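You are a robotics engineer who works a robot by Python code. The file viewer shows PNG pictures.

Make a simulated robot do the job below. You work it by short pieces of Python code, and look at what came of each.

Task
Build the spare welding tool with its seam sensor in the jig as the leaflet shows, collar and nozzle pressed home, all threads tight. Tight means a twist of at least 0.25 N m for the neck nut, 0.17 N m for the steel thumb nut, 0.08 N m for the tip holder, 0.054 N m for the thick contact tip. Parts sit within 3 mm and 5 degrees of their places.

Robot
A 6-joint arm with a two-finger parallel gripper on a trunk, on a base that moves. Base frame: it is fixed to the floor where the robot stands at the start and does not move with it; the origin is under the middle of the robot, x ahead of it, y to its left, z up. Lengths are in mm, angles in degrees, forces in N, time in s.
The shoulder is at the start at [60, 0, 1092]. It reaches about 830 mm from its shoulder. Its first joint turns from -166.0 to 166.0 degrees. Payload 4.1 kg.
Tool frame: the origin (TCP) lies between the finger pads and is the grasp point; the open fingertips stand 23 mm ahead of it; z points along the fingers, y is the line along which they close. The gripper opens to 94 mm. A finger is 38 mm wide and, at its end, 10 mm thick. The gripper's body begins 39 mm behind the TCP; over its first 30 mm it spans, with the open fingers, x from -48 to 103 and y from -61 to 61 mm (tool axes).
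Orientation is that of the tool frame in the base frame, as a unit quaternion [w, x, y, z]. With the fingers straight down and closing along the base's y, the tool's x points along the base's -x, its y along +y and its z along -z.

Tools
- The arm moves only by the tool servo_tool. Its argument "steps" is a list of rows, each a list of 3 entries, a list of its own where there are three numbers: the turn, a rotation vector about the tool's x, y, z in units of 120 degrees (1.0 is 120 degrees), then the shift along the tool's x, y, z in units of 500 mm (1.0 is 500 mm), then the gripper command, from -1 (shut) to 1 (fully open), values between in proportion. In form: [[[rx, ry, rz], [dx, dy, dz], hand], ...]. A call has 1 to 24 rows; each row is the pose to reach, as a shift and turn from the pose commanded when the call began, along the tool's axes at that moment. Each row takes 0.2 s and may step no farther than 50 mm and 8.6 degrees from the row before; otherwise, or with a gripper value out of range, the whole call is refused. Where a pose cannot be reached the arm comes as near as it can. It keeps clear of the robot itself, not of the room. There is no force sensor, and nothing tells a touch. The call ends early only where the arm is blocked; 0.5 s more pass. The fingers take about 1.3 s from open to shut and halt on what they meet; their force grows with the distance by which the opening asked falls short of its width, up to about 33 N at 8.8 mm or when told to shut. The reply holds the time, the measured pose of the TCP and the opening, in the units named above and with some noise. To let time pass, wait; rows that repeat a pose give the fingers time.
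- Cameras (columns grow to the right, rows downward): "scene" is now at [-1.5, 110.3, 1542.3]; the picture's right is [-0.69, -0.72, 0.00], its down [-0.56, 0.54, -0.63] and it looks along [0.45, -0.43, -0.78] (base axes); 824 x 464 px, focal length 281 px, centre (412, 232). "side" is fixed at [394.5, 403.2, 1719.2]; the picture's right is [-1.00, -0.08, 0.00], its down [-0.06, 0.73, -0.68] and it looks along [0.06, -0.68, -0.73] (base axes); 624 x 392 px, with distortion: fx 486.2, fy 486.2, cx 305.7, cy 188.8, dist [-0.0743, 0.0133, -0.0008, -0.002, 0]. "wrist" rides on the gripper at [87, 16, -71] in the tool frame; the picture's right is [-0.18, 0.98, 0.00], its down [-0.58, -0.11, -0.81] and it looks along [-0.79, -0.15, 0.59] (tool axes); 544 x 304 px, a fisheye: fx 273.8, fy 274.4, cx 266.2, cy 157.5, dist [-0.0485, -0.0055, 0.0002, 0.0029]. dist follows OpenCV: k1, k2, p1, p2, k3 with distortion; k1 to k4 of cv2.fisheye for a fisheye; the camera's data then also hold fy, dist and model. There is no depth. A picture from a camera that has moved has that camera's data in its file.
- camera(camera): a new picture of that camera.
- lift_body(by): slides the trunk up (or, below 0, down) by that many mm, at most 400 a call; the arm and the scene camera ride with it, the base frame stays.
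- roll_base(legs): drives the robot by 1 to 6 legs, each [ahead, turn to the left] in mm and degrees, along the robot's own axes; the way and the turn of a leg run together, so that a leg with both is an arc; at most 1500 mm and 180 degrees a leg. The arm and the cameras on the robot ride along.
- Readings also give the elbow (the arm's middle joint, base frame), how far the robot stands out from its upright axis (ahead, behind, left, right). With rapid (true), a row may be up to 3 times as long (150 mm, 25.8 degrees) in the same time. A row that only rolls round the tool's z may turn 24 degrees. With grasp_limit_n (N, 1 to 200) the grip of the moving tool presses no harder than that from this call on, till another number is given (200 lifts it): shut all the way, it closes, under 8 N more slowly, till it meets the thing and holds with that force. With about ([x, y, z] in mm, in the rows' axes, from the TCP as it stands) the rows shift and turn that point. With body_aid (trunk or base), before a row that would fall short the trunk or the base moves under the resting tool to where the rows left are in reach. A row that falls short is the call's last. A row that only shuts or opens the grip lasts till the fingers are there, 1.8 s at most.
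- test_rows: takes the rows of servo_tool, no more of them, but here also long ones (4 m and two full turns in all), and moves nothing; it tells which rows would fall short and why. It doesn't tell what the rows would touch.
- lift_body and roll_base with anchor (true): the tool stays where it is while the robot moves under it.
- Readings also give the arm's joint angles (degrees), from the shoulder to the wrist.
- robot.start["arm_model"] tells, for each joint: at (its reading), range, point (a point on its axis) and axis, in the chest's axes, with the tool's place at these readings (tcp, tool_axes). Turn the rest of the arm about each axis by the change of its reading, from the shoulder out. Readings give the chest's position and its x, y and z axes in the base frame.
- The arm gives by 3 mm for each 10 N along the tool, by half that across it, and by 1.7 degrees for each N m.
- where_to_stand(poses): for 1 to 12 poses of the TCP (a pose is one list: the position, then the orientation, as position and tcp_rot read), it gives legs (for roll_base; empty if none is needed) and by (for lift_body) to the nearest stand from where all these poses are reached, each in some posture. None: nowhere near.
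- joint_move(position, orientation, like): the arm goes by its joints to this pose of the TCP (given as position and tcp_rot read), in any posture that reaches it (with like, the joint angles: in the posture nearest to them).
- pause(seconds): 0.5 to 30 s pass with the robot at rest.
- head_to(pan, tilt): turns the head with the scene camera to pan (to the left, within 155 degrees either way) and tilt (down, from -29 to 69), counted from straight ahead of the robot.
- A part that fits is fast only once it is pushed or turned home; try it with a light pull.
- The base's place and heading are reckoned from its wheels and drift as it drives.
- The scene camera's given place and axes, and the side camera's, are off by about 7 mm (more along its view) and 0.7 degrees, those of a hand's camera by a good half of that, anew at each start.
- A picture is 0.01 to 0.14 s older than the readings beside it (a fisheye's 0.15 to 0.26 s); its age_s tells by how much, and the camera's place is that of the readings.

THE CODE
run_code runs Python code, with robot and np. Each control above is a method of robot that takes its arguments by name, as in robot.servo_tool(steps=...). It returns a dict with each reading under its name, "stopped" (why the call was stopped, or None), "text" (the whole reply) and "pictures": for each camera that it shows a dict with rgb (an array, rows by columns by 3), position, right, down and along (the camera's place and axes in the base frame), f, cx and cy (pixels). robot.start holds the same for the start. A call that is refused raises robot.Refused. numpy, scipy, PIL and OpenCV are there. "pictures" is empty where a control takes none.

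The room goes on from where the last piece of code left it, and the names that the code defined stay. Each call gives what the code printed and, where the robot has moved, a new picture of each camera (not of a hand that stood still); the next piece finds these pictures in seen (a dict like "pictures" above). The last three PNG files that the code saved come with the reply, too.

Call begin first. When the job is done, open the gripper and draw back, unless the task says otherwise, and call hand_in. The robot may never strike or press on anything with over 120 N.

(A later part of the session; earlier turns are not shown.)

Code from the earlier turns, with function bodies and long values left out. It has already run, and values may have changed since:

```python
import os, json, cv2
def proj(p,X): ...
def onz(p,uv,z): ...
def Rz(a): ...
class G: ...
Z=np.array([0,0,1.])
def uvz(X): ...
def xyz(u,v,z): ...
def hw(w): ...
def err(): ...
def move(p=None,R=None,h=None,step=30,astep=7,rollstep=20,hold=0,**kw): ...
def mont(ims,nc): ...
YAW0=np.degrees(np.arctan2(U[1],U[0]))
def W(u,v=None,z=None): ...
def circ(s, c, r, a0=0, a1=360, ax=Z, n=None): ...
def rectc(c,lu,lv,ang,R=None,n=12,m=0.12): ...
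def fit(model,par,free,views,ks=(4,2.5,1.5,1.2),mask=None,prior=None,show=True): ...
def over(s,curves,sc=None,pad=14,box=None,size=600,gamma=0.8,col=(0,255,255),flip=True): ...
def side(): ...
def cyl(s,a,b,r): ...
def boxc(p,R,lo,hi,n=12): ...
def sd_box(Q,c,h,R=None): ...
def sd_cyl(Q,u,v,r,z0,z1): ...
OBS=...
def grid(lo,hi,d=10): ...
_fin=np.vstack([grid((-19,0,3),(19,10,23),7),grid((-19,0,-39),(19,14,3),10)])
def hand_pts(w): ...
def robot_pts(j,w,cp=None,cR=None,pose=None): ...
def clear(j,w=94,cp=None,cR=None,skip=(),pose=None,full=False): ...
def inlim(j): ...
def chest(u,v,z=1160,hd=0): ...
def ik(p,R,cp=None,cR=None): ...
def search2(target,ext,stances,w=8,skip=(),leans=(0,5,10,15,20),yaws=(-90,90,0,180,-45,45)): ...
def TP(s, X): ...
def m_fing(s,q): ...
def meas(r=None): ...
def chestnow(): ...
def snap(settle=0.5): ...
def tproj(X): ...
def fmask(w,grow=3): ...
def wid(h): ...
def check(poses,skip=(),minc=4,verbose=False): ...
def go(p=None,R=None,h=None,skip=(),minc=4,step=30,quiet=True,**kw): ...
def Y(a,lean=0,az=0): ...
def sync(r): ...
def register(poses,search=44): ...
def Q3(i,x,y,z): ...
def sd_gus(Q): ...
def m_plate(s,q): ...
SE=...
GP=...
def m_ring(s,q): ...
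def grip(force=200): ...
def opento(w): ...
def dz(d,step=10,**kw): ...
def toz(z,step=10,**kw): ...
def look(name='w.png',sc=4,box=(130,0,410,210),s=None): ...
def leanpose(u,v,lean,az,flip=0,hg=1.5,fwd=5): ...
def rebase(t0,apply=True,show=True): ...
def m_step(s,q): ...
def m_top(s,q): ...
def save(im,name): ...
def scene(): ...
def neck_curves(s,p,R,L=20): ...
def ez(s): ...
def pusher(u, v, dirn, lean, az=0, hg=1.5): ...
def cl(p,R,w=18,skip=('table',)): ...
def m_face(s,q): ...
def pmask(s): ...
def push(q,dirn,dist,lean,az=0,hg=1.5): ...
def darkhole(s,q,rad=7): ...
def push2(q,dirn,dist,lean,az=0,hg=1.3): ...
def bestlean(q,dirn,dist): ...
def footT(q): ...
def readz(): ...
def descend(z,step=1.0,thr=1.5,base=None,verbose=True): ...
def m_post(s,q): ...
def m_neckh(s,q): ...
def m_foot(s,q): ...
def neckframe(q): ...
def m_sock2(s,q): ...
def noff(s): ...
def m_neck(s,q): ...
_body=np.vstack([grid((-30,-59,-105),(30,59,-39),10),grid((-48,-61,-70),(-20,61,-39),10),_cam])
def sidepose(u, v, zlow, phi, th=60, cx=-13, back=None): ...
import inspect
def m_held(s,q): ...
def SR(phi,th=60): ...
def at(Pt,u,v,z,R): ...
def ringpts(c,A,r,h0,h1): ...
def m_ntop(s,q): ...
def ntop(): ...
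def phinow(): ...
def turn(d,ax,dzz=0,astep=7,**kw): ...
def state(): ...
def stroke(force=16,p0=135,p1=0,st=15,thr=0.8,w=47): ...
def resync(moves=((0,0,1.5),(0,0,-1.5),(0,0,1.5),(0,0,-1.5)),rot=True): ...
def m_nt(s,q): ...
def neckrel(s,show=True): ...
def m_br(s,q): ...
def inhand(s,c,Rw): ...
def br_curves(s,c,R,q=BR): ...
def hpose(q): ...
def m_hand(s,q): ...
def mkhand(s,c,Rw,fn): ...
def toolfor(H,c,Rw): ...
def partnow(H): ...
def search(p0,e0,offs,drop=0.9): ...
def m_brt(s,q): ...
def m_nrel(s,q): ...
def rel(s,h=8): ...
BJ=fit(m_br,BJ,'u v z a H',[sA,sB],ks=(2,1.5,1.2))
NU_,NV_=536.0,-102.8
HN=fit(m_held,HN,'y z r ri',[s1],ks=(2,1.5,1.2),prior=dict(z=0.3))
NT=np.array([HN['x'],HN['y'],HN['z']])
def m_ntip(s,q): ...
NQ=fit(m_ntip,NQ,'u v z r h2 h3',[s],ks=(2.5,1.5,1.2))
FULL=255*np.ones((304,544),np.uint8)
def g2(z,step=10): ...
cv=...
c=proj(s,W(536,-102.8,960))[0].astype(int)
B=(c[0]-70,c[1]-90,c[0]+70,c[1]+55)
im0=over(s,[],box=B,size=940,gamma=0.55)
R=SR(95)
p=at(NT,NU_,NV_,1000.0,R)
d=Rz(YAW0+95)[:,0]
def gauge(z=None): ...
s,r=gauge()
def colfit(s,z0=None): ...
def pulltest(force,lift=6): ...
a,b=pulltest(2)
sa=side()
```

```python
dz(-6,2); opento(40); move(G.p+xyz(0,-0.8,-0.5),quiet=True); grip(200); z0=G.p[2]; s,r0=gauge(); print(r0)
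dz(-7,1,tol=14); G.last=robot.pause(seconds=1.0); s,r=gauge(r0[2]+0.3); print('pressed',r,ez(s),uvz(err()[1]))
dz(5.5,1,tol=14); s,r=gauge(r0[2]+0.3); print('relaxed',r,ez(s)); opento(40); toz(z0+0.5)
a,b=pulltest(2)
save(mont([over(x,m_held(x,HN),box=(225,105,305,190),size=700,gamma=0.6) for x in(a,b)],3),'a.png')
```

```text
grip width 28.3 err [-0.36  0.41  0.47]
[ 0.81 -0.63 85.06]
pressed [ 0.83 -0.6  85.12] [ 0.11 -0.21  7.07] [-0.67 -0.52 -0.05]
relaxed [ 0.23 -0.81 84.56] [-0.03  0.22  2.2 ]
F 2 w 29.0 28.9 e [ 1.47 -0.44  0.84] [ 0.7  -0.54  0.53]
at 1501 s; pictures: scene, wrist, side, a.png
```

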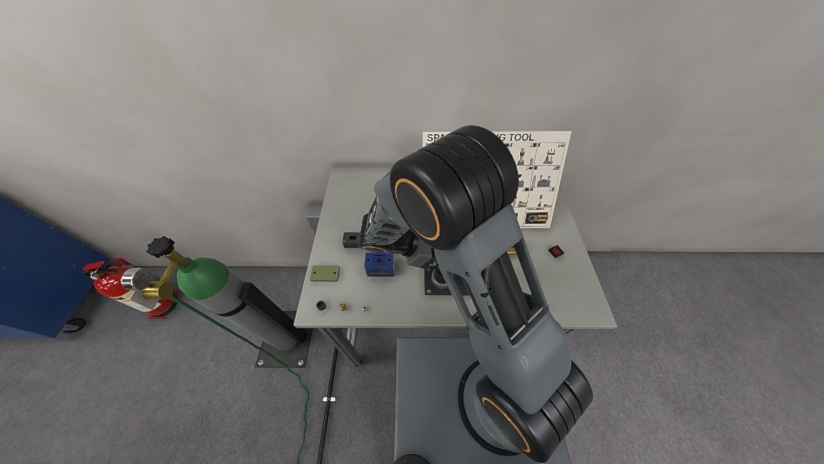

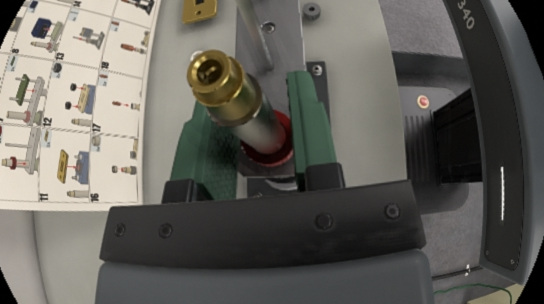

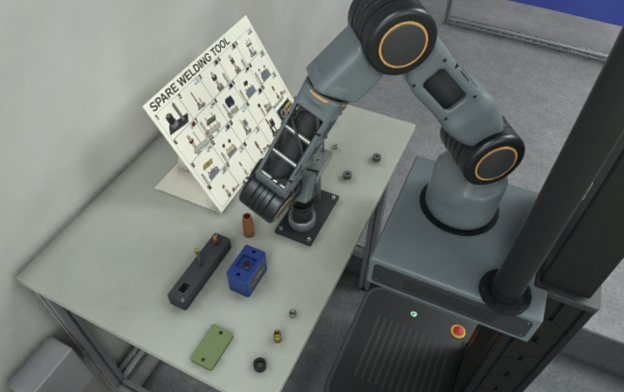

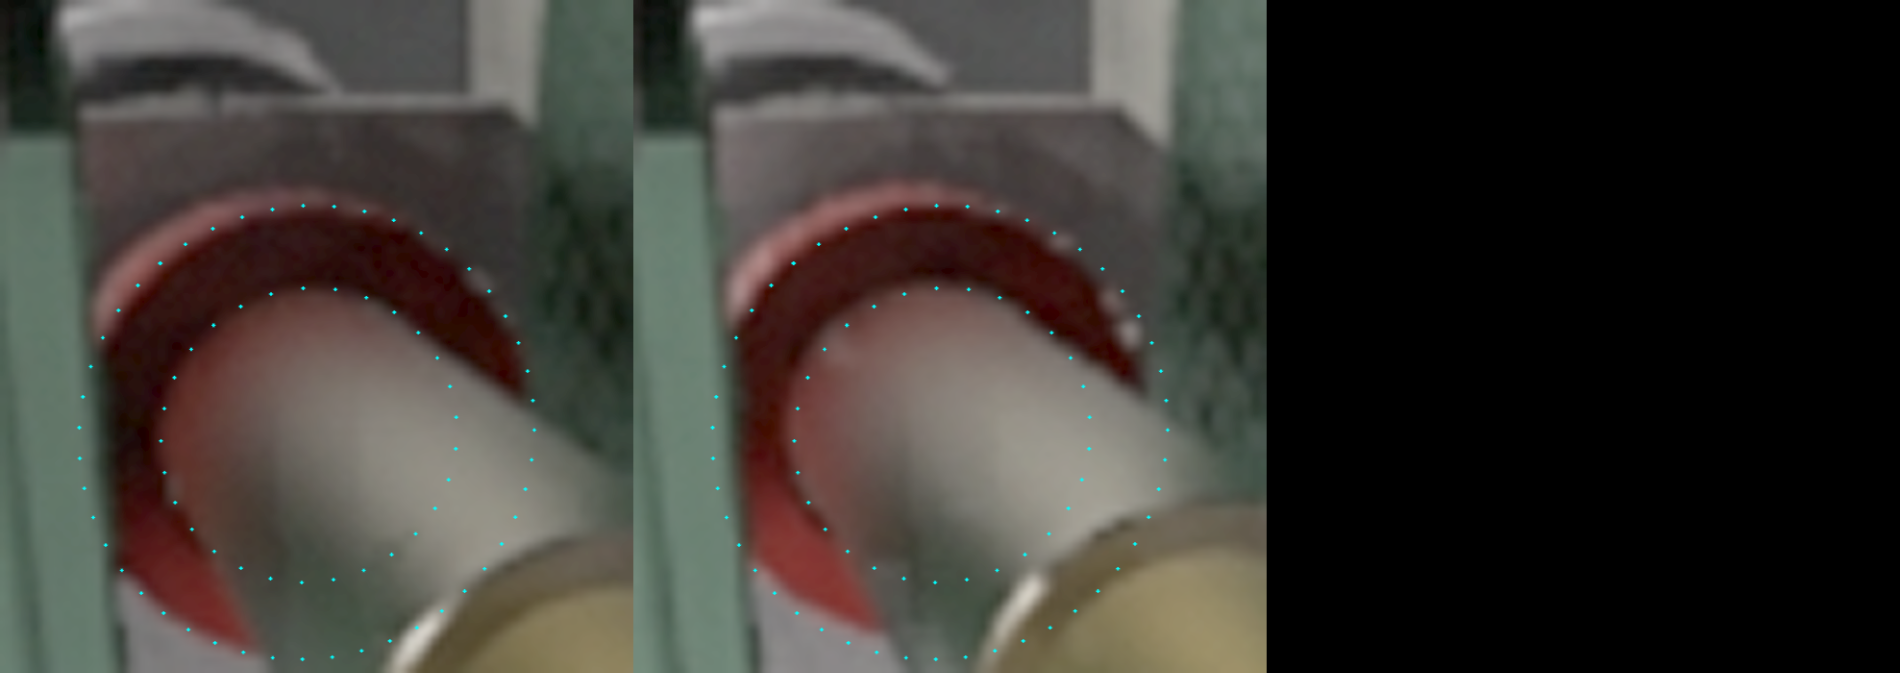

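```python
opento(40); toz(z0); grip(200)
dz(-7,1,tol=14); G.last=robot.pause(seconds=1.0); print('pressed',state())
dz(4.5,1,tol=14); print(state()); opento(50); 
d=Rz(YAW0+phinow())[:,0]
print(go(G.p+Z*6,step=3,minc=-5)); print(go(G.p+d*60+Z*10,step=12,minc=2))
s=snap(); q=fit(m_ring,dict(u=NU_,v=NV_,z=998.7,h=12,r=14.8),'u v z',[s],prior=dict(u=0.7,v=0.7)); im=over(s,m_ring(s,q),size=700,pad=30,gamma=0.7)
print(GP,SE)
print(go(xyz(545,60,1030),Y(90),hw(64))); print(go(xyz(555,215,930),Y(90))); resync()
s=snap(); GP1=fit(m_plate,GP,'u v a',[s],ks=(4,2.5,1.5,1.2))
save(mont([im,over(s,m_plate(s,GP1),size=900,pad=20)],2),'a.png')
```

```text
grip width 28.1 err [0.63 0.02 0.67]
pressed (array([0.68, 0.51, 8.04]), array([-0.66, -0.63,  0.27]))
(array([ 0.55, -0.23,  2.88]), array([-0.45, -0.47,  0.24]))
(6.6, 'brj', 'hand', array([ 534.94,  -94.89, 1021.47]))
(8.2, 'brj', 'hand', array([ 534.06,  -84.93, 1023.14]))
u=536.99(0.09) v=-104.98(0.26) z=995.99(0.52) | n 41/51 med 0.15 px
{'u': 830.0776677794395, 'v': 201.41949158566106, 'z': 857.6808043973427, 'a': -59.39060175446766, 'L': 81.78216338600765, 'Wd': 47.83039401122546, 'hs': 60.04866034845031, 'hr': 3.642473769367305} {'u': 827.1435087480595, 'v': 73.18274125209946, 'z': 907.7537859758623, 'a': -25.713767610986714, 'L': 79.14493633466391, 'Wd': 47.58192627115037, 'hs': 59.682624913363476, 'hr': 3.481883658803846, 'pl': 32.33089622470453, 'pw': 32.34585223115839}
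(43.1, 'neck', 'hand', array([ 545.,   60., 1030.]))
(43.1, 'sensor', 'hand', array([551.25, 156.88, 967.5 ]))
resync [-0.27  0.01  0.69] [-0.02 -0.32  0.02] sd [0.29 0.7  0.46]
u=830.08(20.00) v=201.42(20.00) a=-59.39(20.00) | n 0/88 med -1.00 px
at 1521 s; pictures: scene, wrist, side, a.png
```

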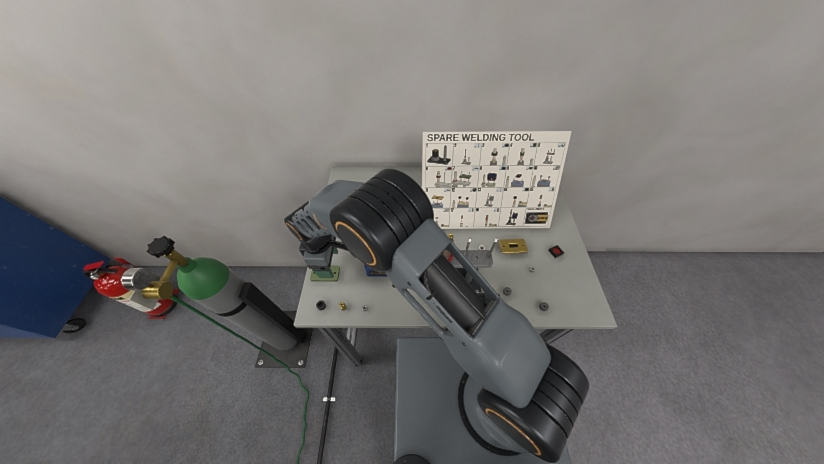

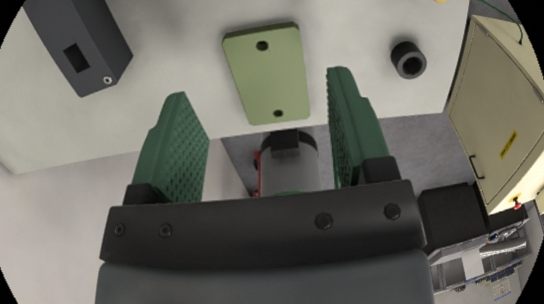

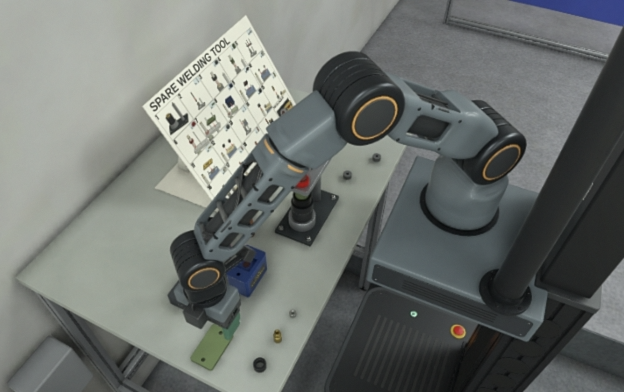

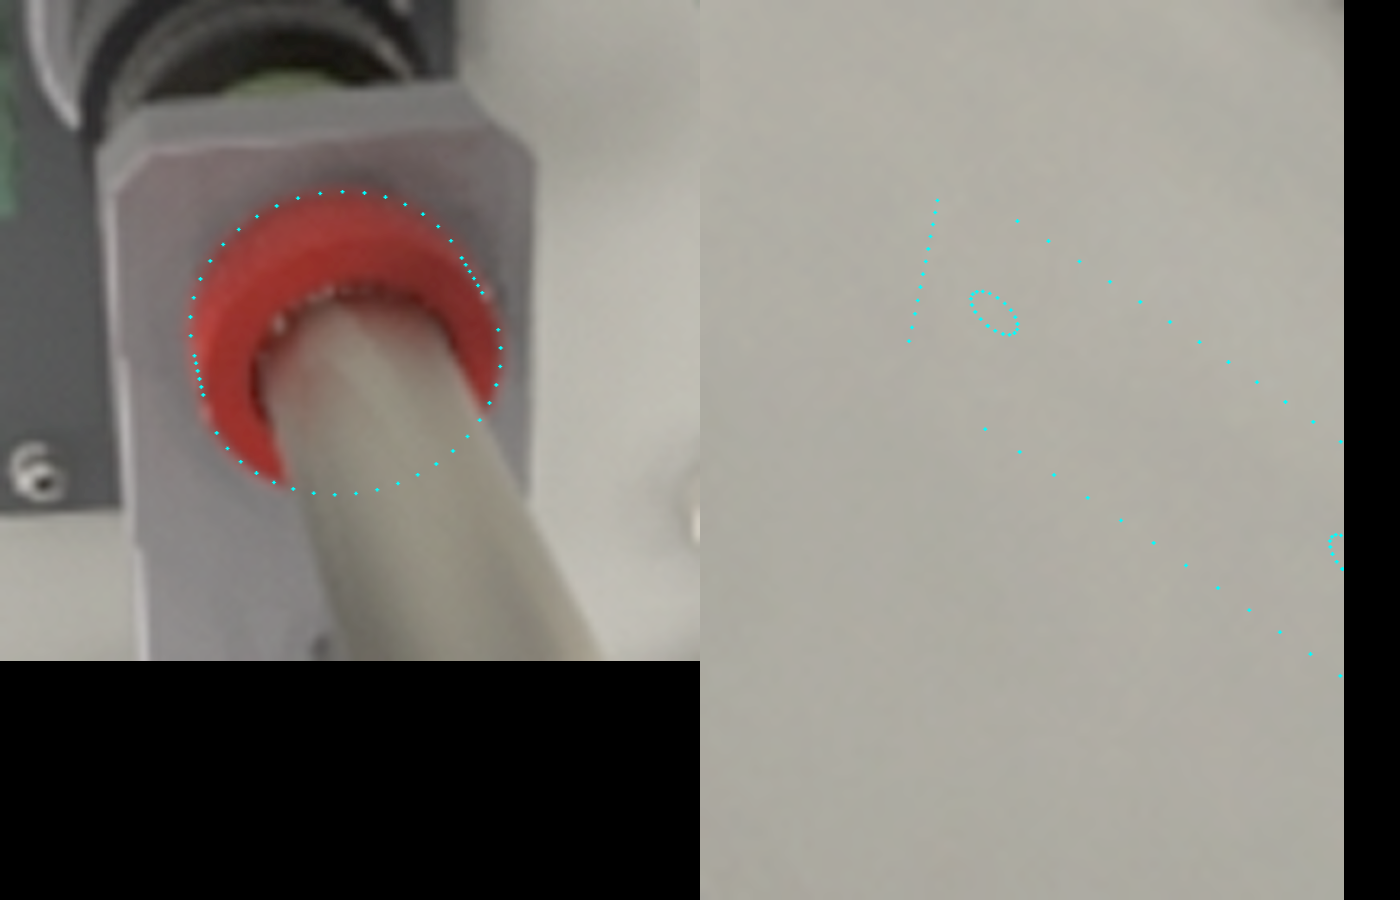

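```python
GP1=fit(m_plate,dict(GP,u=555,v=238,a=90,L=80,z=857),'u v a',[s],ks=(7,4,2.5,1.5,1.2)); GP1=fit(m_plate,GP1,'u v a L Wd hs hr',[s],ks=(1.5,1.2))
save(over(s,m_plate(s,GP1),size=900,pad=20),'a.png')
for z0 in range(-130,-30,10):
    b=_body[(_body[:,2]>=z0)&(_body[:,2]<z0+10)]
    if len(b): 
        m=b[b[:,0]<60]; print(z0,len(b),m.min(0)[:2] if len(m) else None,m.max(0)[:2] if len(m) else None,b[:,0].max())
print(_fin.min(0),_fin.max(0))
for yaw in (90,-90,0):
    print(yaw,cl(xyz(537,-178.2,1012),Y(yaw),48 if yaw else 80,skip=('brj',)))
```

```text
u=553.25(0.06) v=239.32(0.05) a=90.19(0.12) | n 88/88 med 0.14 px
u=553.36(0.04) v=239.26(0.06) a=90.23(0.11) L=79.81(0.14) Wd=48.52(0.11) hs=59.87(0.14) hr=3.56(0.05) | n 88/88 med 0.10 px
-110 91 [-30. -59.] [30. 59.] 30.0
-100 56 [-30. -59.] [30. 59.] 107.11654880046791
-90 66 [-30. -59.] [30. 59.] 114.64251923177932
-80 64 [-30. -59.] [30. 59.] 118.405504447435
-70 144 [-48. -61.] [30. 61.] 108.08078150720415
-60 68 [-48. -61.] [30. 61.] 30.0
-50 68 [-48. -61.] [30. 61.] 30.0
-40 147 [-48. -61.] [30. 61.] 30.0
[-19.   0. -39.] [19. 14. 23.]
90 [(-2.4, 'stud1', 'hand'), (-2.3, 'stud2', 'hand'), (13.8, 'post', 'hand')]
-90 [(-2.4, 'stud1', 'hand'), (-2.4, 'stud2', 'hand'), (6.9, 'neck', 'hand')]
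0 [(-2.7, 'stud1', 'hand'), (-2.0, 'stud2', 'hand'), (7.4, 'neck', 'hand')]
at 1521 s; pictures: a.png
```

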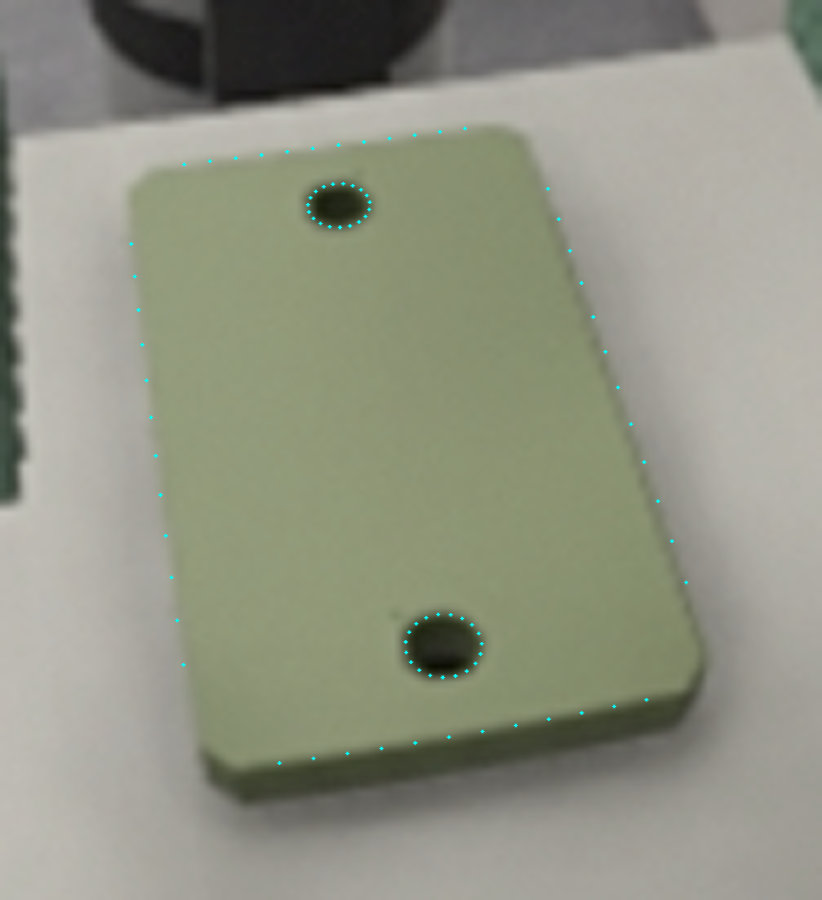

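```python
for phi in (180,0):
    p,R=sidepose(GP1['u'],GP1['v'],852,phi,60,back=0); print(phi,cl(p,R,90,skip=('gplate','table')))
p,R=sidepose(450,-10,852,90,60,back=0); print(cl(p,R,90,skip=('gplate','table')))
for th in (50,55,60):
  for z in (988.3,1080):
    p,R=sidepose(537,-178.2,z,1,th,back=0); print(th,z,cl(p,R,86,skip=('brj',)),ik(p,R,*chestnow()))
```

```text
180 [(0.9, 'holder', 'hand'), (5.5, 'ins', 'hand'), (63.2, 'sp1', 'hand')]
0 None
[(22.7, 'sp1', 'hand'), (29.0, 'jigplate', 'hand'), (37.1, 'sensor', 'hand')]
50 988.3 [(7.4, 'colj', 'hand'), (9.6, 'neck', 'hand'), (9.6, 'stud2', 'hand')] [ -0.26  38.59   0.   104.76   0.23  86.65   0.16]
50 1080 [(10.4, 'stud2', 'hand'), (11.2, 'stud1', 'hand'), (15.4, 'neck', 'hand')] [ -0.26  27.55   0.   103.84   0.23  98.61   0.21]
55 988.3 [(7.4, 'colj', 'hand'), (9.4, 'neck', 'hand'), (9.6, 'stud2', 'hand')] [ -0.26  41.79   0.   101.58   0.24  91.63   0.16]
55 1080 [(10.4, 'stud2', 'hand'), (11.2, 'stud1', 'hand'), (15.4, 'neck', 'hand')] [ -0.25  30.68   0.   101.29   0.24 103.02   0.21]
60 988.3 [(7.4, 'colj', 'hand'), (9.5, 'neck', 'hand'), (9.6, 'stud2', 'hand')] [-0.25 44.97  0.   98.5   0.25 96.52  0.16]
60 1080 [(10.4, 'stud2', 'hand'), (11.2, 'stud1', 'hand'), (15.4, 'neck', 'hand')] [ -0.25  33.76   0.    98.89   0.26 107.35   0.2 ]
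at 1521 s; pictures: none, as the robot has not moved
```

```python
R=Y(GP1['a']); print(go(xyz(GP1['u'],GP1['v'],900),R)); print(go(xyz(GP1['u'],GP1['v'],875.3),R,skip=('table','gplate'),step=8))
s=snap(); q=fit(m_plate,GP1,'u v a',[s],ks=(3,2,1.5)); print(ez(s)); grip(25); OBS.pop('gplate')
G.held=np.array([[x,y,z] for x in(-40,0,40) for y in(-24,24) for z in(18,25)],float)
toz(960,15); s1=snap(); print(G.last['width'])
print(go(xyz(470,60,960),Y(135))); print(go(xyz(452,-8,960),Y(180))); print(go(xyz(452,-8,881),skip=('table',),step=15))
zc=descend(872,1.0,1.6); s2=snap(0)
save(mont([over(a,[],box=(150,20,400,220),size=620) for a in(s,s1,s2)],3),'a.png')
```

```text
(20.0, 'gplate', 'hand', array([553.36, 239.26, 900.  ]))
(39.5, 'sensor', 'hand', array([553.36, 239.26, 875.3 ]))
u=553.33(0.04) v=239.33(0.04) a=90.25(0.09) | n 86/88 med 0.16 px
[-0.97  0.32 -0.64]
grip width 47.2 err [-0.45 -0.04 -0.55]
0.0
(27.1, 'sensor', 'held', array([509.23, 144.36, 960.  ]))
(37.2, 'brj', 'hand', array([452.,  -8., 960.]))
(19.0, 'jigplate', 'held', array([452.,  -8., 881.]))
free [(877.0, -0.7), (876.0, -0.3), (875.0, -0.5), (874.0, -1.1), (873.0, -0.1), (872.0, 0.3)] lat [-0.06 -1.  ]
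at 1543 s; pictures: scene, wrist, side, a.png
```

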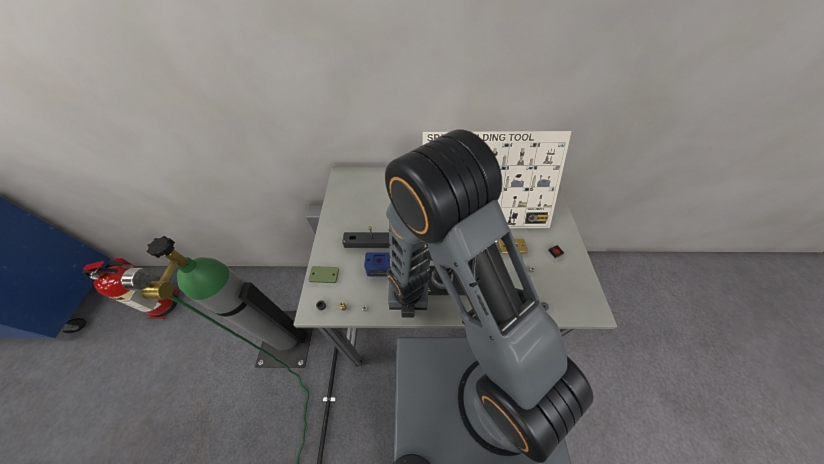

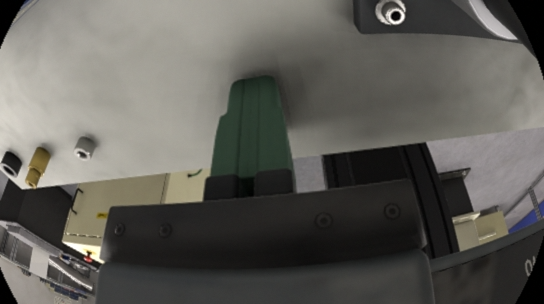

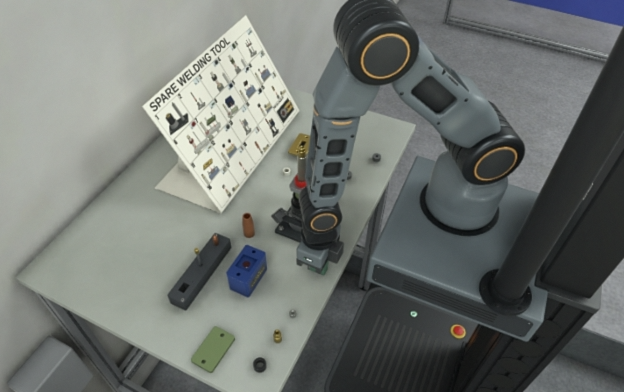

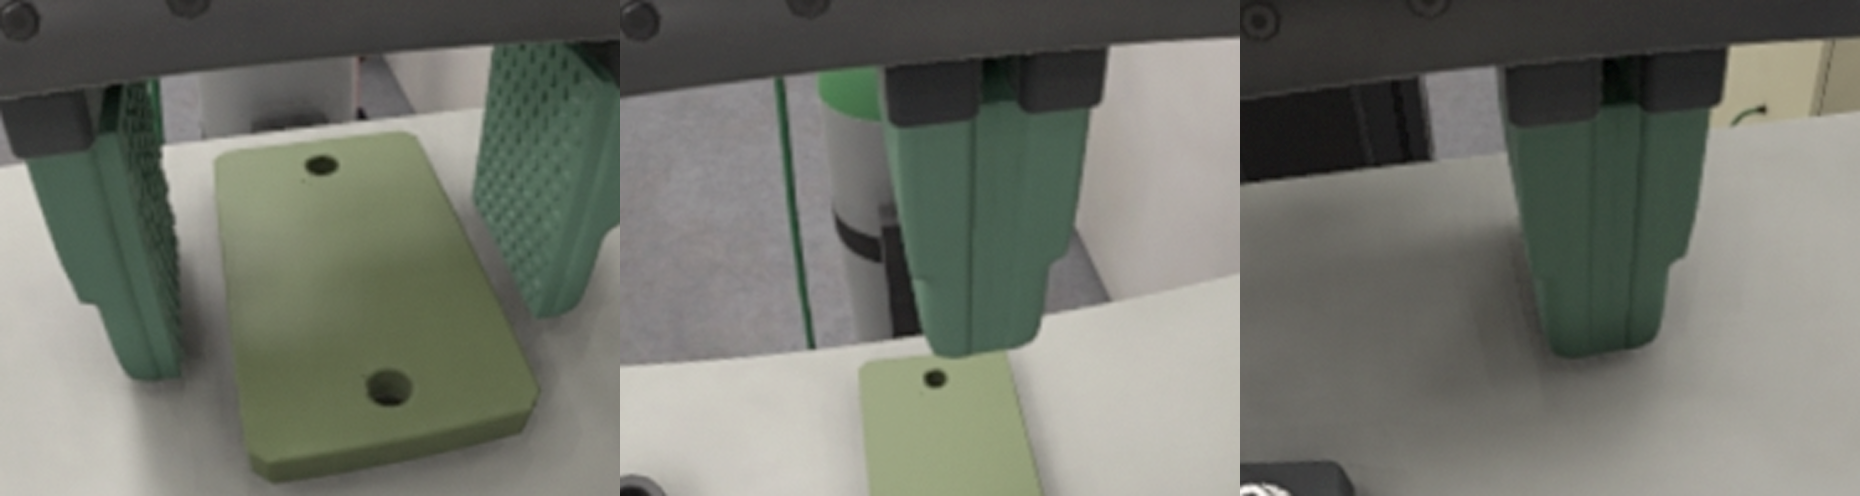

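```python
G.held=None
for i in range(4):
    dz(-1,tol=12); e,a=state(); print(G.p[2],'actual',round(G.p[2]+e[2],1),e,a)
    if e[2]>2: break
toz(960,15); OBS['gplate']=lambda Q: sd_box(Q,np.array((551,241,854)),np.array((26,42,3)))
print(go(xyz(470,60,960),Y(135),hw(64))); print(go(xyz(553,215,960),Y(90))); print(go(xyz(553,215,925),Y(90))); resync()
s=snap(); GP1=fit(m_plate,dict(GP1,u=551,v=241),'u v a',[s],ks=(8,5,2.5,1.5,1.2)); save(over(s,m_plate(s,GP1),size=700,pad=20),'a.png')
```

```text
871.0 actual 872.7 [-0.08 -0.96  1.68] [ 0.15  0.03 -0.07]
870.0 actual 873.0 [ 0.24 -0.94  3.02] [ 0.09 -0.01 -0.08]
(42.9, 'brj', 'hand', array([454.25,   0.5 , 960.  ]))
(29.3, 'sensor', 'hand', array([497.67, 111.67, 960.  ]))
(45.2, 'gplate', 'hand', array([553., 215., 925.]))
resync [-0.98  0.25 -0.34] [ 0.    0.02 -0.04] sd [0.57 0.44 0.16]
u=549.33(0.05) v=242.39(0.05) a=87.76(0.11) | n 88/88 med 0.12 px
at 1555 s; pictures: scene, wrist, side, a.png
```

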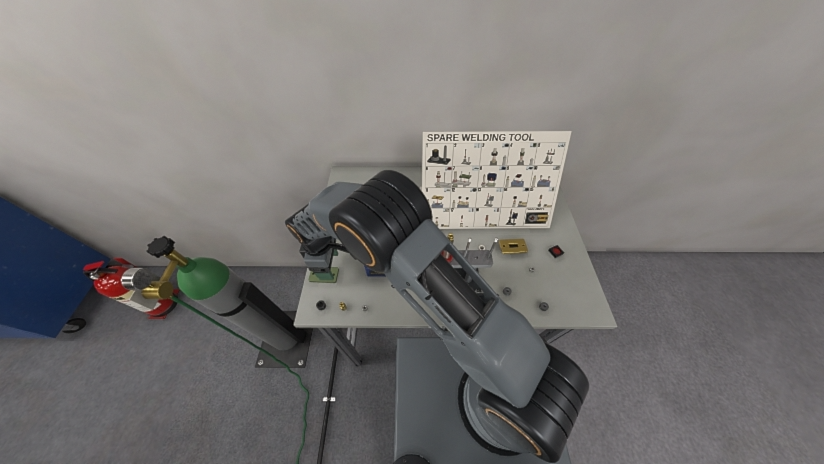

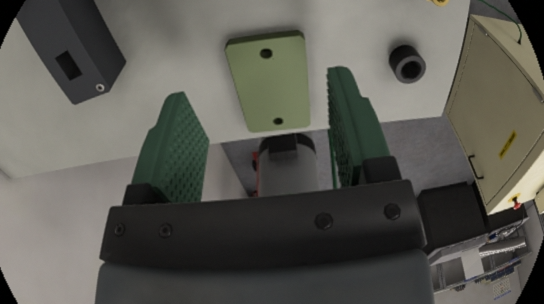

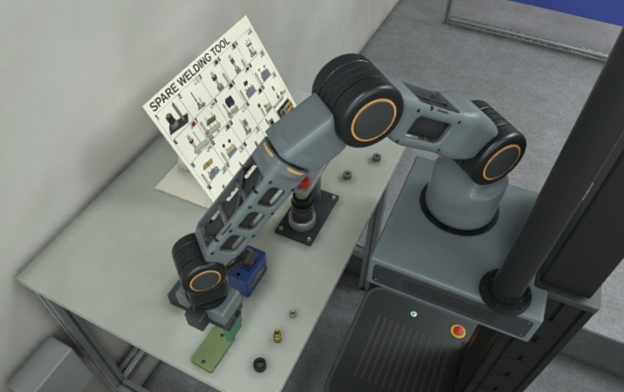

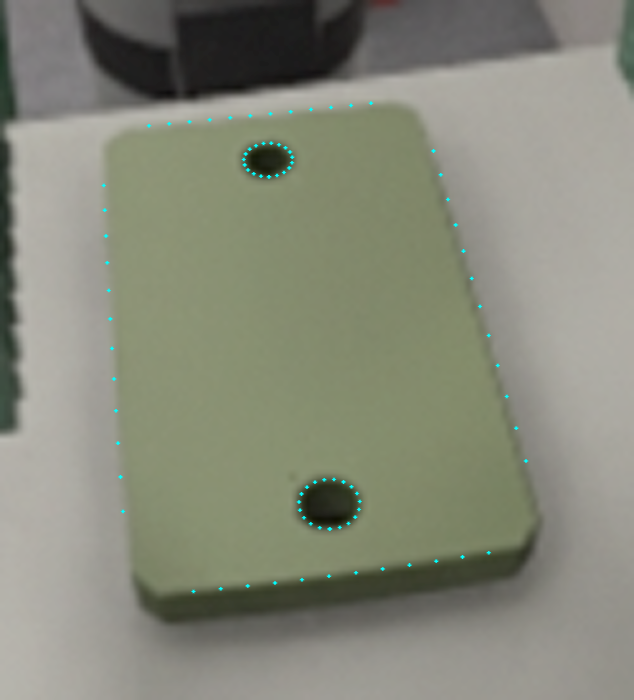

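```python
R=Y(GP1['a']); print(go(xyz(GP1['u'],GP1['v'],900),R)); print(go(xyz(GP1['u'],GP1['v'],877),R,skip=('table','gplate'),step=8))
zc=descend(870,1.0,1.5)
toz(zc+0.5); print(state())
s=snap(); q=fit(m_plate,GP1,'u v z a',[s],ks=(3,2,1.5)); print(ez(s)); grip(10); s=snap(); q=fit(m_plate,q,'u v z a',[s],ks=(3,2,1.5))
def pl_curves(s,c,R,q=dict(L=80,Wd=48,hs=60,hr=3.55)):
    return rectc(c,q['L'],q['Wd'],0,R=R,m=0.15)+[circ(s,c+R[:,0]*sg*q['hs']/2,q['hr'],ax=R[:,2],n=20) for sg in(-1,1)]
HP=mkhand(s,W(q['u'],q['v'],q['z']),Rz(YAW0+q['a']),pl_curves); HP=fit(m_hand,HP,'x y z rx ry rz',[s],ks=(2,1.5,1.2))
dz(4,2); ims=[]
for k in range(3):
    a=snap(0.5 if k==0 else 2.5); print(G.last['t'],G.last['width']); H1=fit(m_hand,HP,'x y z rx ry rz',[a],ks=(3,2,1.5,1.2)); ims.append(over(a,m_hand(a,HP),box=(180,30,350,210),size=620))
save(mont(ims,3),'a.png')
```

```text
(20.4, 'gplate', 'hand', array([549.33, 242.39, 900.  ]))
(36.9, 'ins', 'hand', array([549.33, 242.39, 877.  ]))
contact [(876.0, -0.3), (875.0, 0.7), (874.0, 0.9), (873.0, 1.1), (872.0, 1.9)] lat [ 1.13 -0.24] -> z 873.6
(array([ 1.77, -0.05,  0.17]), array([-0.1 ,  0.08,  0.01]))
u=549.79(0.05) v=242.42(0.09) z=857.43(0.11) a=88.00(0.09) | n 83/88 med 0.17 px
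[ 1.77 -0.05  0.17]
grip width 47.6 err [ 2.34  0.21 -0.4 ]
u=550.35(0.06) v=242.58(0.11) z=857.65(0.13) a=87.86(0.10) | n 61/88 med 0.17 px
x=0.32(0.44) y=0.42(0.13) z=15.42(0.51) rx=0.17(0.59) ry=0.84(0.33) rz=0.16(0.12) | n 64/88 med 0.20 px
1568.0 47.6
x=-0.99(0.53) y=0.18(0.13) z=16.71(0.61) rx=0.16(0.39) ry=0.05(0.39) rz=0.09(0.12) | n 67/88 med 0.16 px
1570.5 47.6
x=0.03(0.47) y=0.33(0.13) z=15.76(0.56) rx=0.04(0.40) ry=0.42(0.37) rz=0.08(0.11) | n 67/88 med 0.17 px
1573.0 47.6
x=-0.15(0.47) y=0.32(0.13) z=15.87(0.55) rx=0.04(0.38) ry=0.46(0.35) rz=0.15(0.12) | n 67/88 med 0.19 px
at 1573 s; pictures: scene, wrist, side, a.png
```

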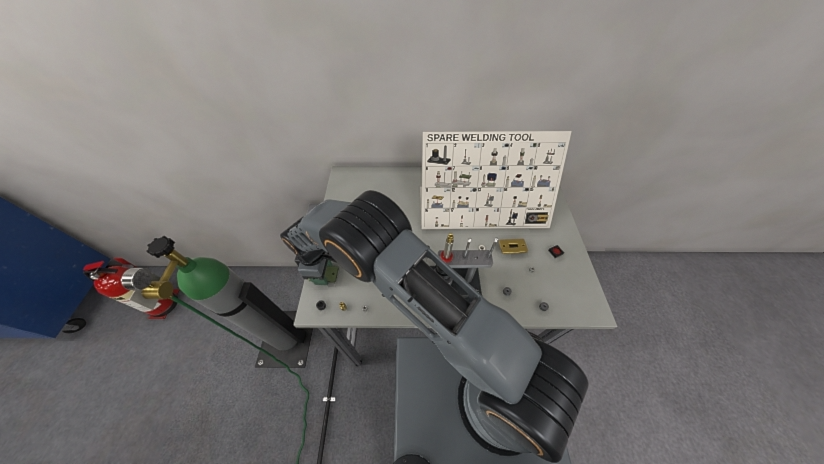

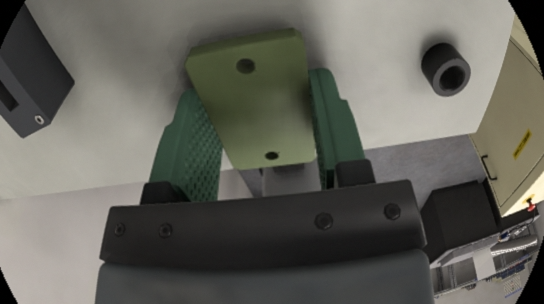

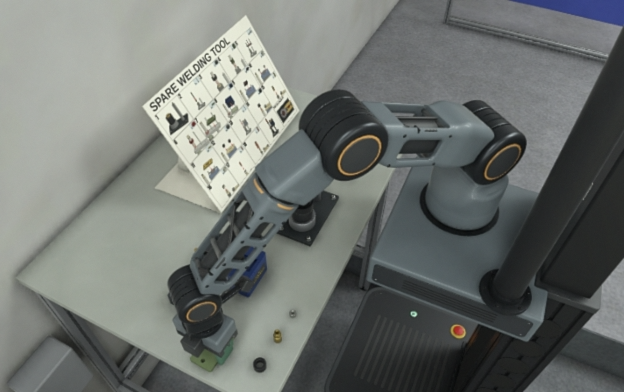

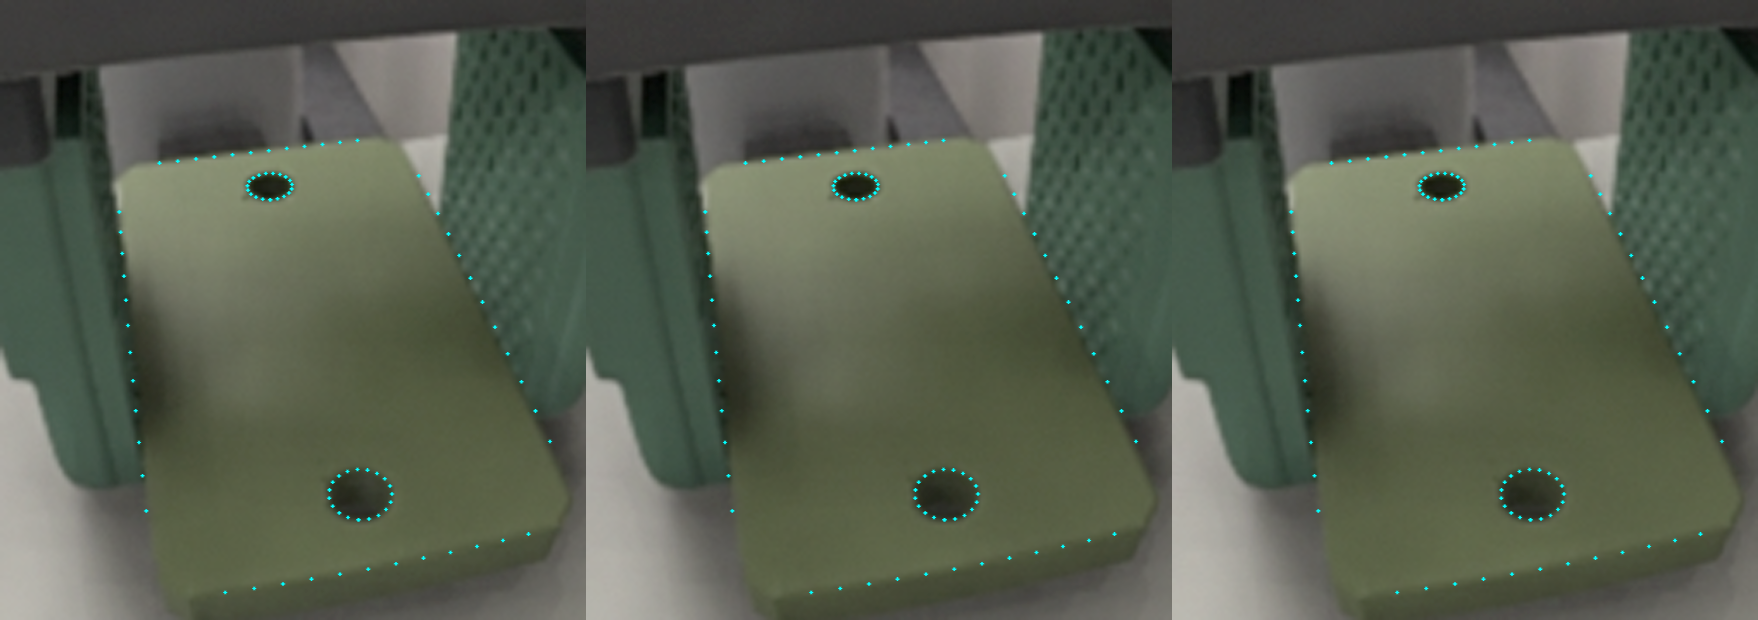

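```python
def held_ok(w0,tol=1.5):
    if abs(G.last['width']-w0)>tol: raise RuntimeError('grip changed %s -> %s'%(w0,G.last['width']))
OBS.pop('gplate'); G.held=np.array([[x,y,z] for x in(-40,0,40) for y in(-24,24) for z in(17,23)],float)
for (u,v) in [(540,165),(535,165),(540,160),(535,158)]:
    p,R=sidepose(u,v,850.5,90,60,back=0); print(u,v,cl(p,R,88,skip=('table',)),ik(p,R,*chestnow()))
z=G.p[2]
print(go(xyz(540,205,z),skip=('table',),step=10)); held_ok(47.6)
print(go(R=Y(180),skip=('table',),rollstep=10)); held_ok(47.6)
print(go(xyz(538,162,z),skip=('table',),step=10)); held_ok(47.6)
zc=descend(870,1.0,1.5); toz(zc-0.3); opento(62); G.held=None; toz(930,15)
OBS['gplate']=lambda Q: sd_box(Q,np.array((538,162,853.5)),np.array((40,24,3.5)))
s=snap(); GP1=fit(m_plate,dict(GP1,u=538,v=162,a=0),'u v a',[s],ks=(5,2.5,1.5,1.2)); save(over(s,m_plate(s,GP1),size=700,pad=20),'a.png')
```

```text
540 165 [(11.9, 'ins', 'hand'), (19.0, 'holder', 'hand'), (31.0, 'sensor', 'hand')] [-57.56  85.89   0.    41.8  -28.04 106.21 -25.44]
535 165 [(6.9, 'ins', 'hand'), (14.1, 'holder', 'hand'), (31.0, 'sensor', 'hand')] [-57.96  85.08   0.    43.48 -27.59 105.58 -24.72]
540 160 [(11.9, 'ins', 'hand'), (19.0, 'holder', 'hand'), (26.0, 'sensor', 'hand')] [-57.31  84.59   0.    44.52 -28.06 104.86 -24.92]
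535 158 [(7.1, 'ins', 'hand'), (13.9, 'holder', 'hand'), (24.0, 'sensor', 'hand')] [-57.62  83.39   0.    47.06 -27.65 103.78 -24.06]
(36.5, 'sensor', 'hand', array([542.33, 214.35, 878.14]))
(26.2, 'sensor', 'hand', array([540.  , 205.  , 878.14]))
(9.1, 'sensor', 'hand', array([538.5 , 172.75, 878.14]))
contact [(876.1, 0.4), (875.1, 0.6), (874.1, 0.4), (873.1, 0.4), (872.1, 2.2)] lat [ 0.96 -0.49] -> z 874.9
u=537.87(0.05) v=161.49(0.06) a=0.03(0.13) | n 77/88 med 0.15 px
at 1587 s; pictures: scene, wrist, side, a.png
```

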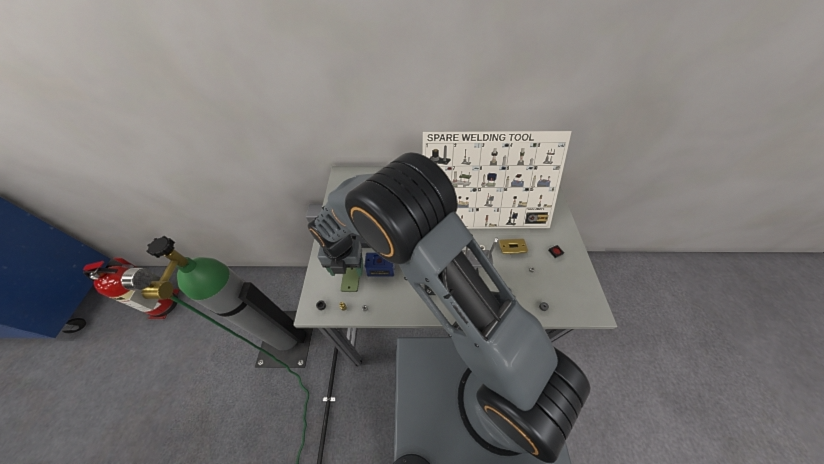

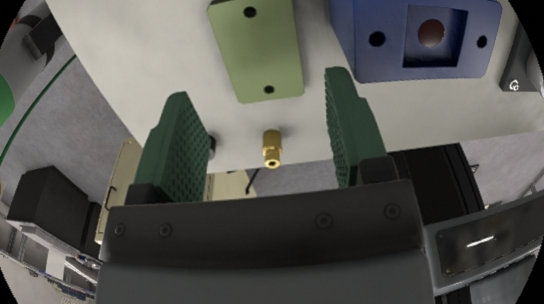

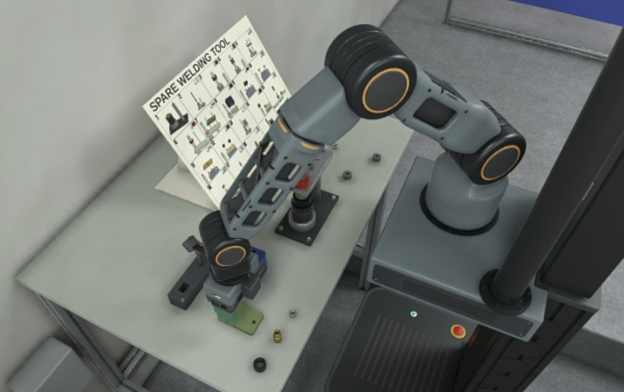

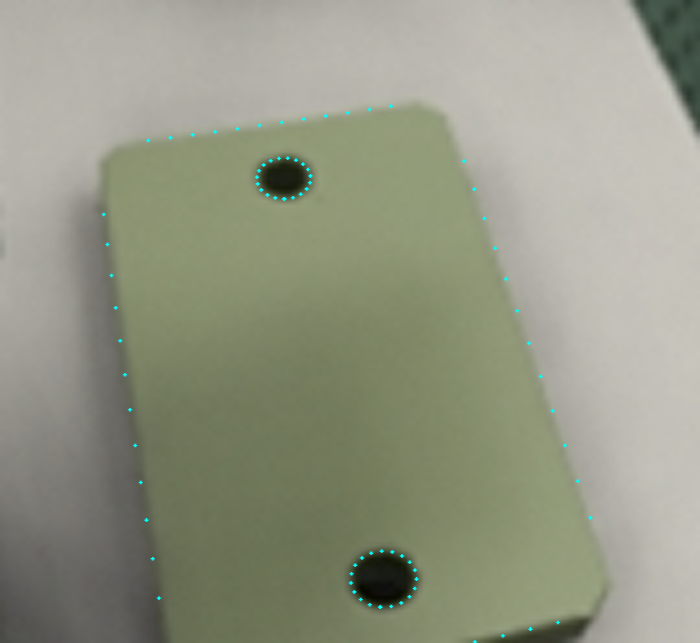

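```python
sc=scene(); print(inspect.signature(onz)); print('gas bottle base',uvz(onz(sc,np.array([[287,335.]]),0)[0]) if True else '')
print(go(xyz(538,162,990),Y(130),hw(92)))
p,R=sidepose(GP1['u'],GP1['v'],851,90+GP1['a'],60,back=0); print(go(p+Z*50,R)); resync()
s=snap(); q=fit(m_plate,GP1,'u v a',[s],ks=(4,2.5,1.5,1.2))
p,R=sidepose(q['u'],q['v'],851,90+q['a'],60,back=1.5); print(go(p+Z*4,R,skip=('table','gplate'),step=8))
s=snap(); q=fit(m_plate,q,'u v a',[s],ks=(3,2,1.5,1.2)); print(s['eR'].T@(W(q['u'],q['v'],q['z'])-TP(s,[0,0,0])),ez(s))
zc=descend(p[2]-5,1.0,1.5); print(p[2],err()[1])
save(over(s,m_plate(s,q),box=(130,40,400,220),size=1100),'a.png')
```

```text
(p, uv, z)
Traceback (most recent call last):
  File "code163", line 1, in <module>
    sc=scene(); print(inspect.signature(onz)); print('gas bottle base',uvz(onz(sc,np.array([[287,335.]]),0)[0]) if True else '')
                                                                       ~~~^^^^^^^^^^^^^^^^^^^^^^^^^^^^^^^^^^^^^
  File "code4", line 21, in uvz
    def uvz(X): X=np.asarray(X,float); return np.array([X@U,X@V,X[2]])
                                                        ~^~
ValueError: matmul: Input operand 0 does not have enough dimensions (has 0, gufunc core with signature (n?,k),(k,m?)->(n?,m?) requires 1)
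at 1587 s; pictures: none, as the robot has not moved
```

```python
print('gas bottle base',uvz(onz(sc,(287,335.),0)))
print(go(xyz(538,162,990),Y(130),hw(92)))
p,R=sidepose(GP1['u'],GP1['v'],851,90+GP1['a'],60,back=0); print(go(p+Z*50,R)); resync()
s=snap(); q=fit(m_plate,GP1,'u v a',[s],ks=(4,2.5,1.5,1.2))
p,R=sidepose(q['u'],q['v'],851,90+q['a'],60,back=1.5); print(go(p+Z*4,R,skip=('table','gplate'),step=8))
s=snap(); q=fit(m_plate,q,'u v a',[s],ks=(3,2,1.5,1.2)); print(s['eR'].T@(W(q['u'],q['v'],q['z'])-TP(s,[0,0,0])),ez(s))
zc=descend(p[2]-5,1.0,1.5); print(p[2],err()[1])
save(over(s,m_plate(s,q),box=(130,40,400,220),size=1100),'a.png')
```

```text
gas bottle base [595.15 679.5    0.  ]
(5.7, 'sensor', 'hand', array([538.  , 162.  , 936.67]))
(28.3, 'holder', 'hand', array([537.86, 171.91, 928.95]))
resync [ 0.52 -0.06  0.11] [-0.19  0.03  0.25] sd [0.2  0.33 0.7 ]
u=538.82(0.05) v=160.67(0.06) a=0.14(0.11) | n 86/88 med 0.20 px
(10.8, 'ins', 'hand', array([538.8 , 169.59, 882.95]))
u=537.73(0.05) v=160.81(0.05) a=0.03(0.12) | n 87/88 med 0.25 px
[-17.83   0.82  19.94] [-0.31 -0.77 -0.78]
contact [(880.0, 0.8), (879.0, 0.8), (878.0, 0.4), (877.0, 1.5), (876.0, 2.7)] lat [1.17 0.43] -> z 877.9
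878.9544826719043 [-0.08  0.08 -0.35]
at 1605 s; pictures: scene, wrist, side, a.png
```

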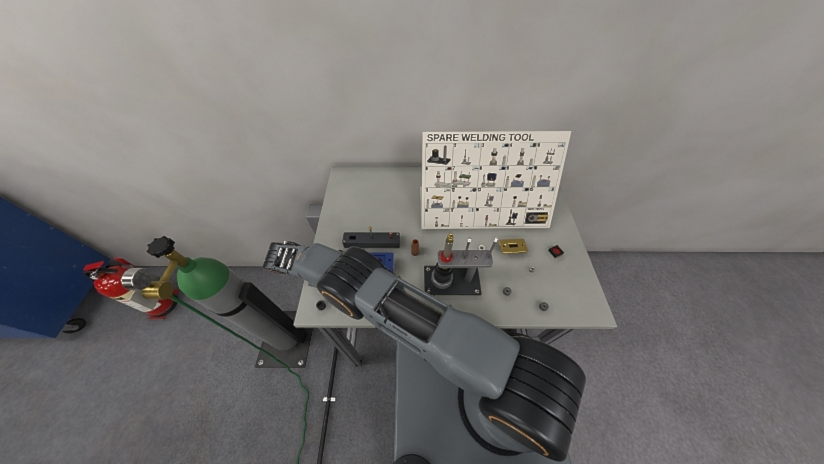

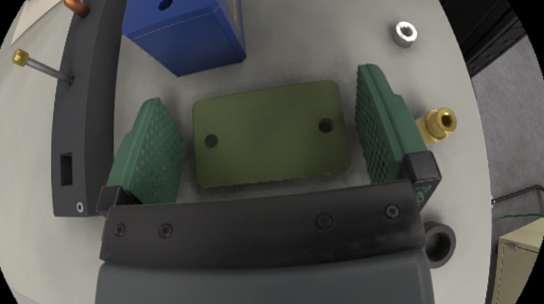

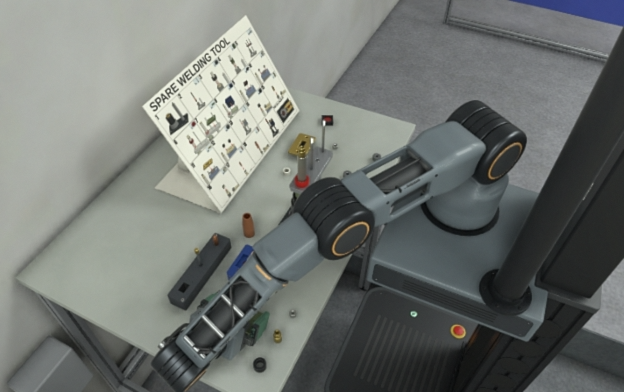

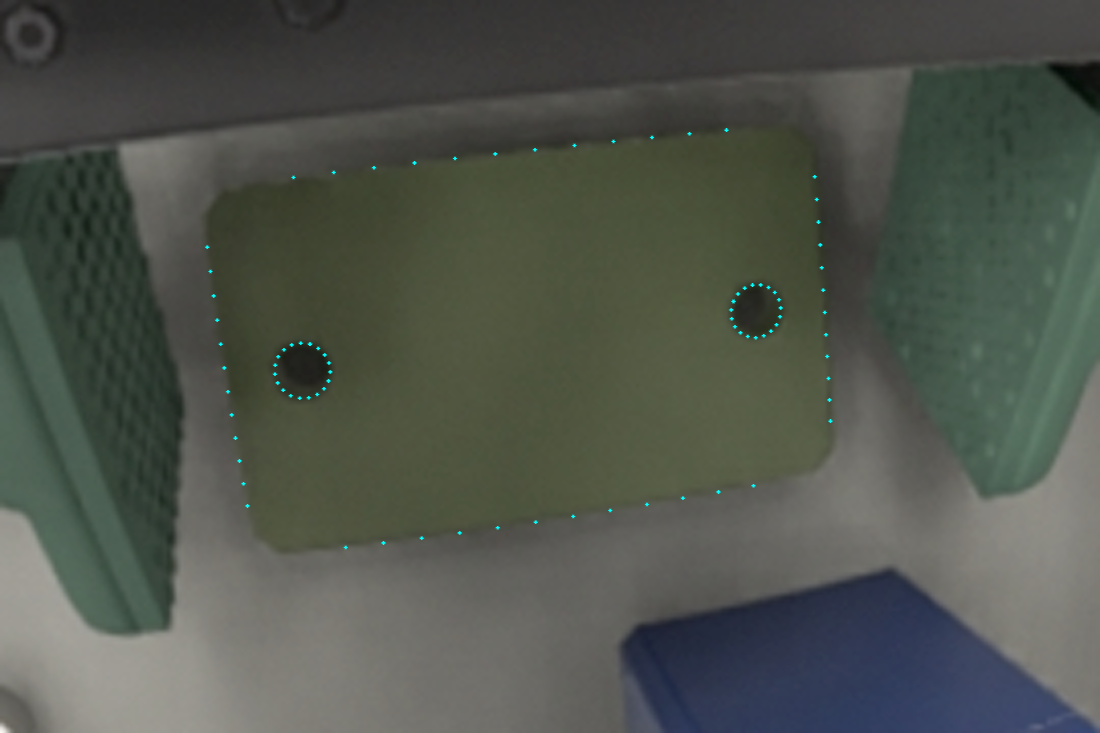

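```python
move(G.p+Z*(zc+0.4-G.p[2])+G.R[:,1]*0.5,quiet=True); print(state()); grip(12); w0=G.last['width']
s=snap(); q=fit(m_plate,q,'u v a',[s],ks=(3,2,1.5))
HP=mkhand(s,W(q['u'],q['v'],q['z']),Rz(YAW0+q['a']),pl_curves); HP0=fit(m_hand,HP,'x y z rx ry rz',[s],ks=(2,1.5,1.2)); OBS.pop('gplate')
dz(5,2); ims=[]
for k in range(3):
    a=snap(0.5 if k==0 else 4); print(G.last['t'],G.last['width']); H1=fit(m_hand,HP,'x y z rx ry rz',[a],ks=(3,2,1.5,1.2)); ims.append(over(a,m_hand(a,HP0),box=(170,60,370,210),size=630))
save(mont(ims,3),'a.png')
```

```text
(array([ 1.03, -0.11, -0.27]), array([ 0.17,  0.02, -0.38]))
grip width 79.5 err [ 1.01  0.69 -0.36]
u=538.65(0.08) v=161.14(0.05) a=0.03(0.11) | n 67/88 med 0.28 px
x=-13.97(0.29) y=0.31(0.11) z=18.45(0.26) rx=-0.09(0.45) ry=2.33(0.74) rz=-0.11(0.51) | n 64/88 med 0.26 px
1610.0 79.5
x=-13.91(0.35) y=0.42(0.17) z=18.67(0.26) rx=0.46(0.51) ry=1.51(1.17) rz=0.45(0.59) | n 65/88 med 0.33 px
1614.0 79.5
x=-13.72(0.32) y=0.69(0.16) z=18.52(0.24) rx=1.04(0.71) ry=0.92(1.03) rz=0.85(0.83) | n 61/88 med 0.24 px
1618.0 79.5
x=-13.96(0.31) y=0.54(0.15) z=18.72(0.23) rx=0.78(0.49) ry=1.37(1.00) rz=0.65(0.58) | n 60/88 med 0.24 px
at 1618 s; pictures: scene, wrist, side, a.png
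```

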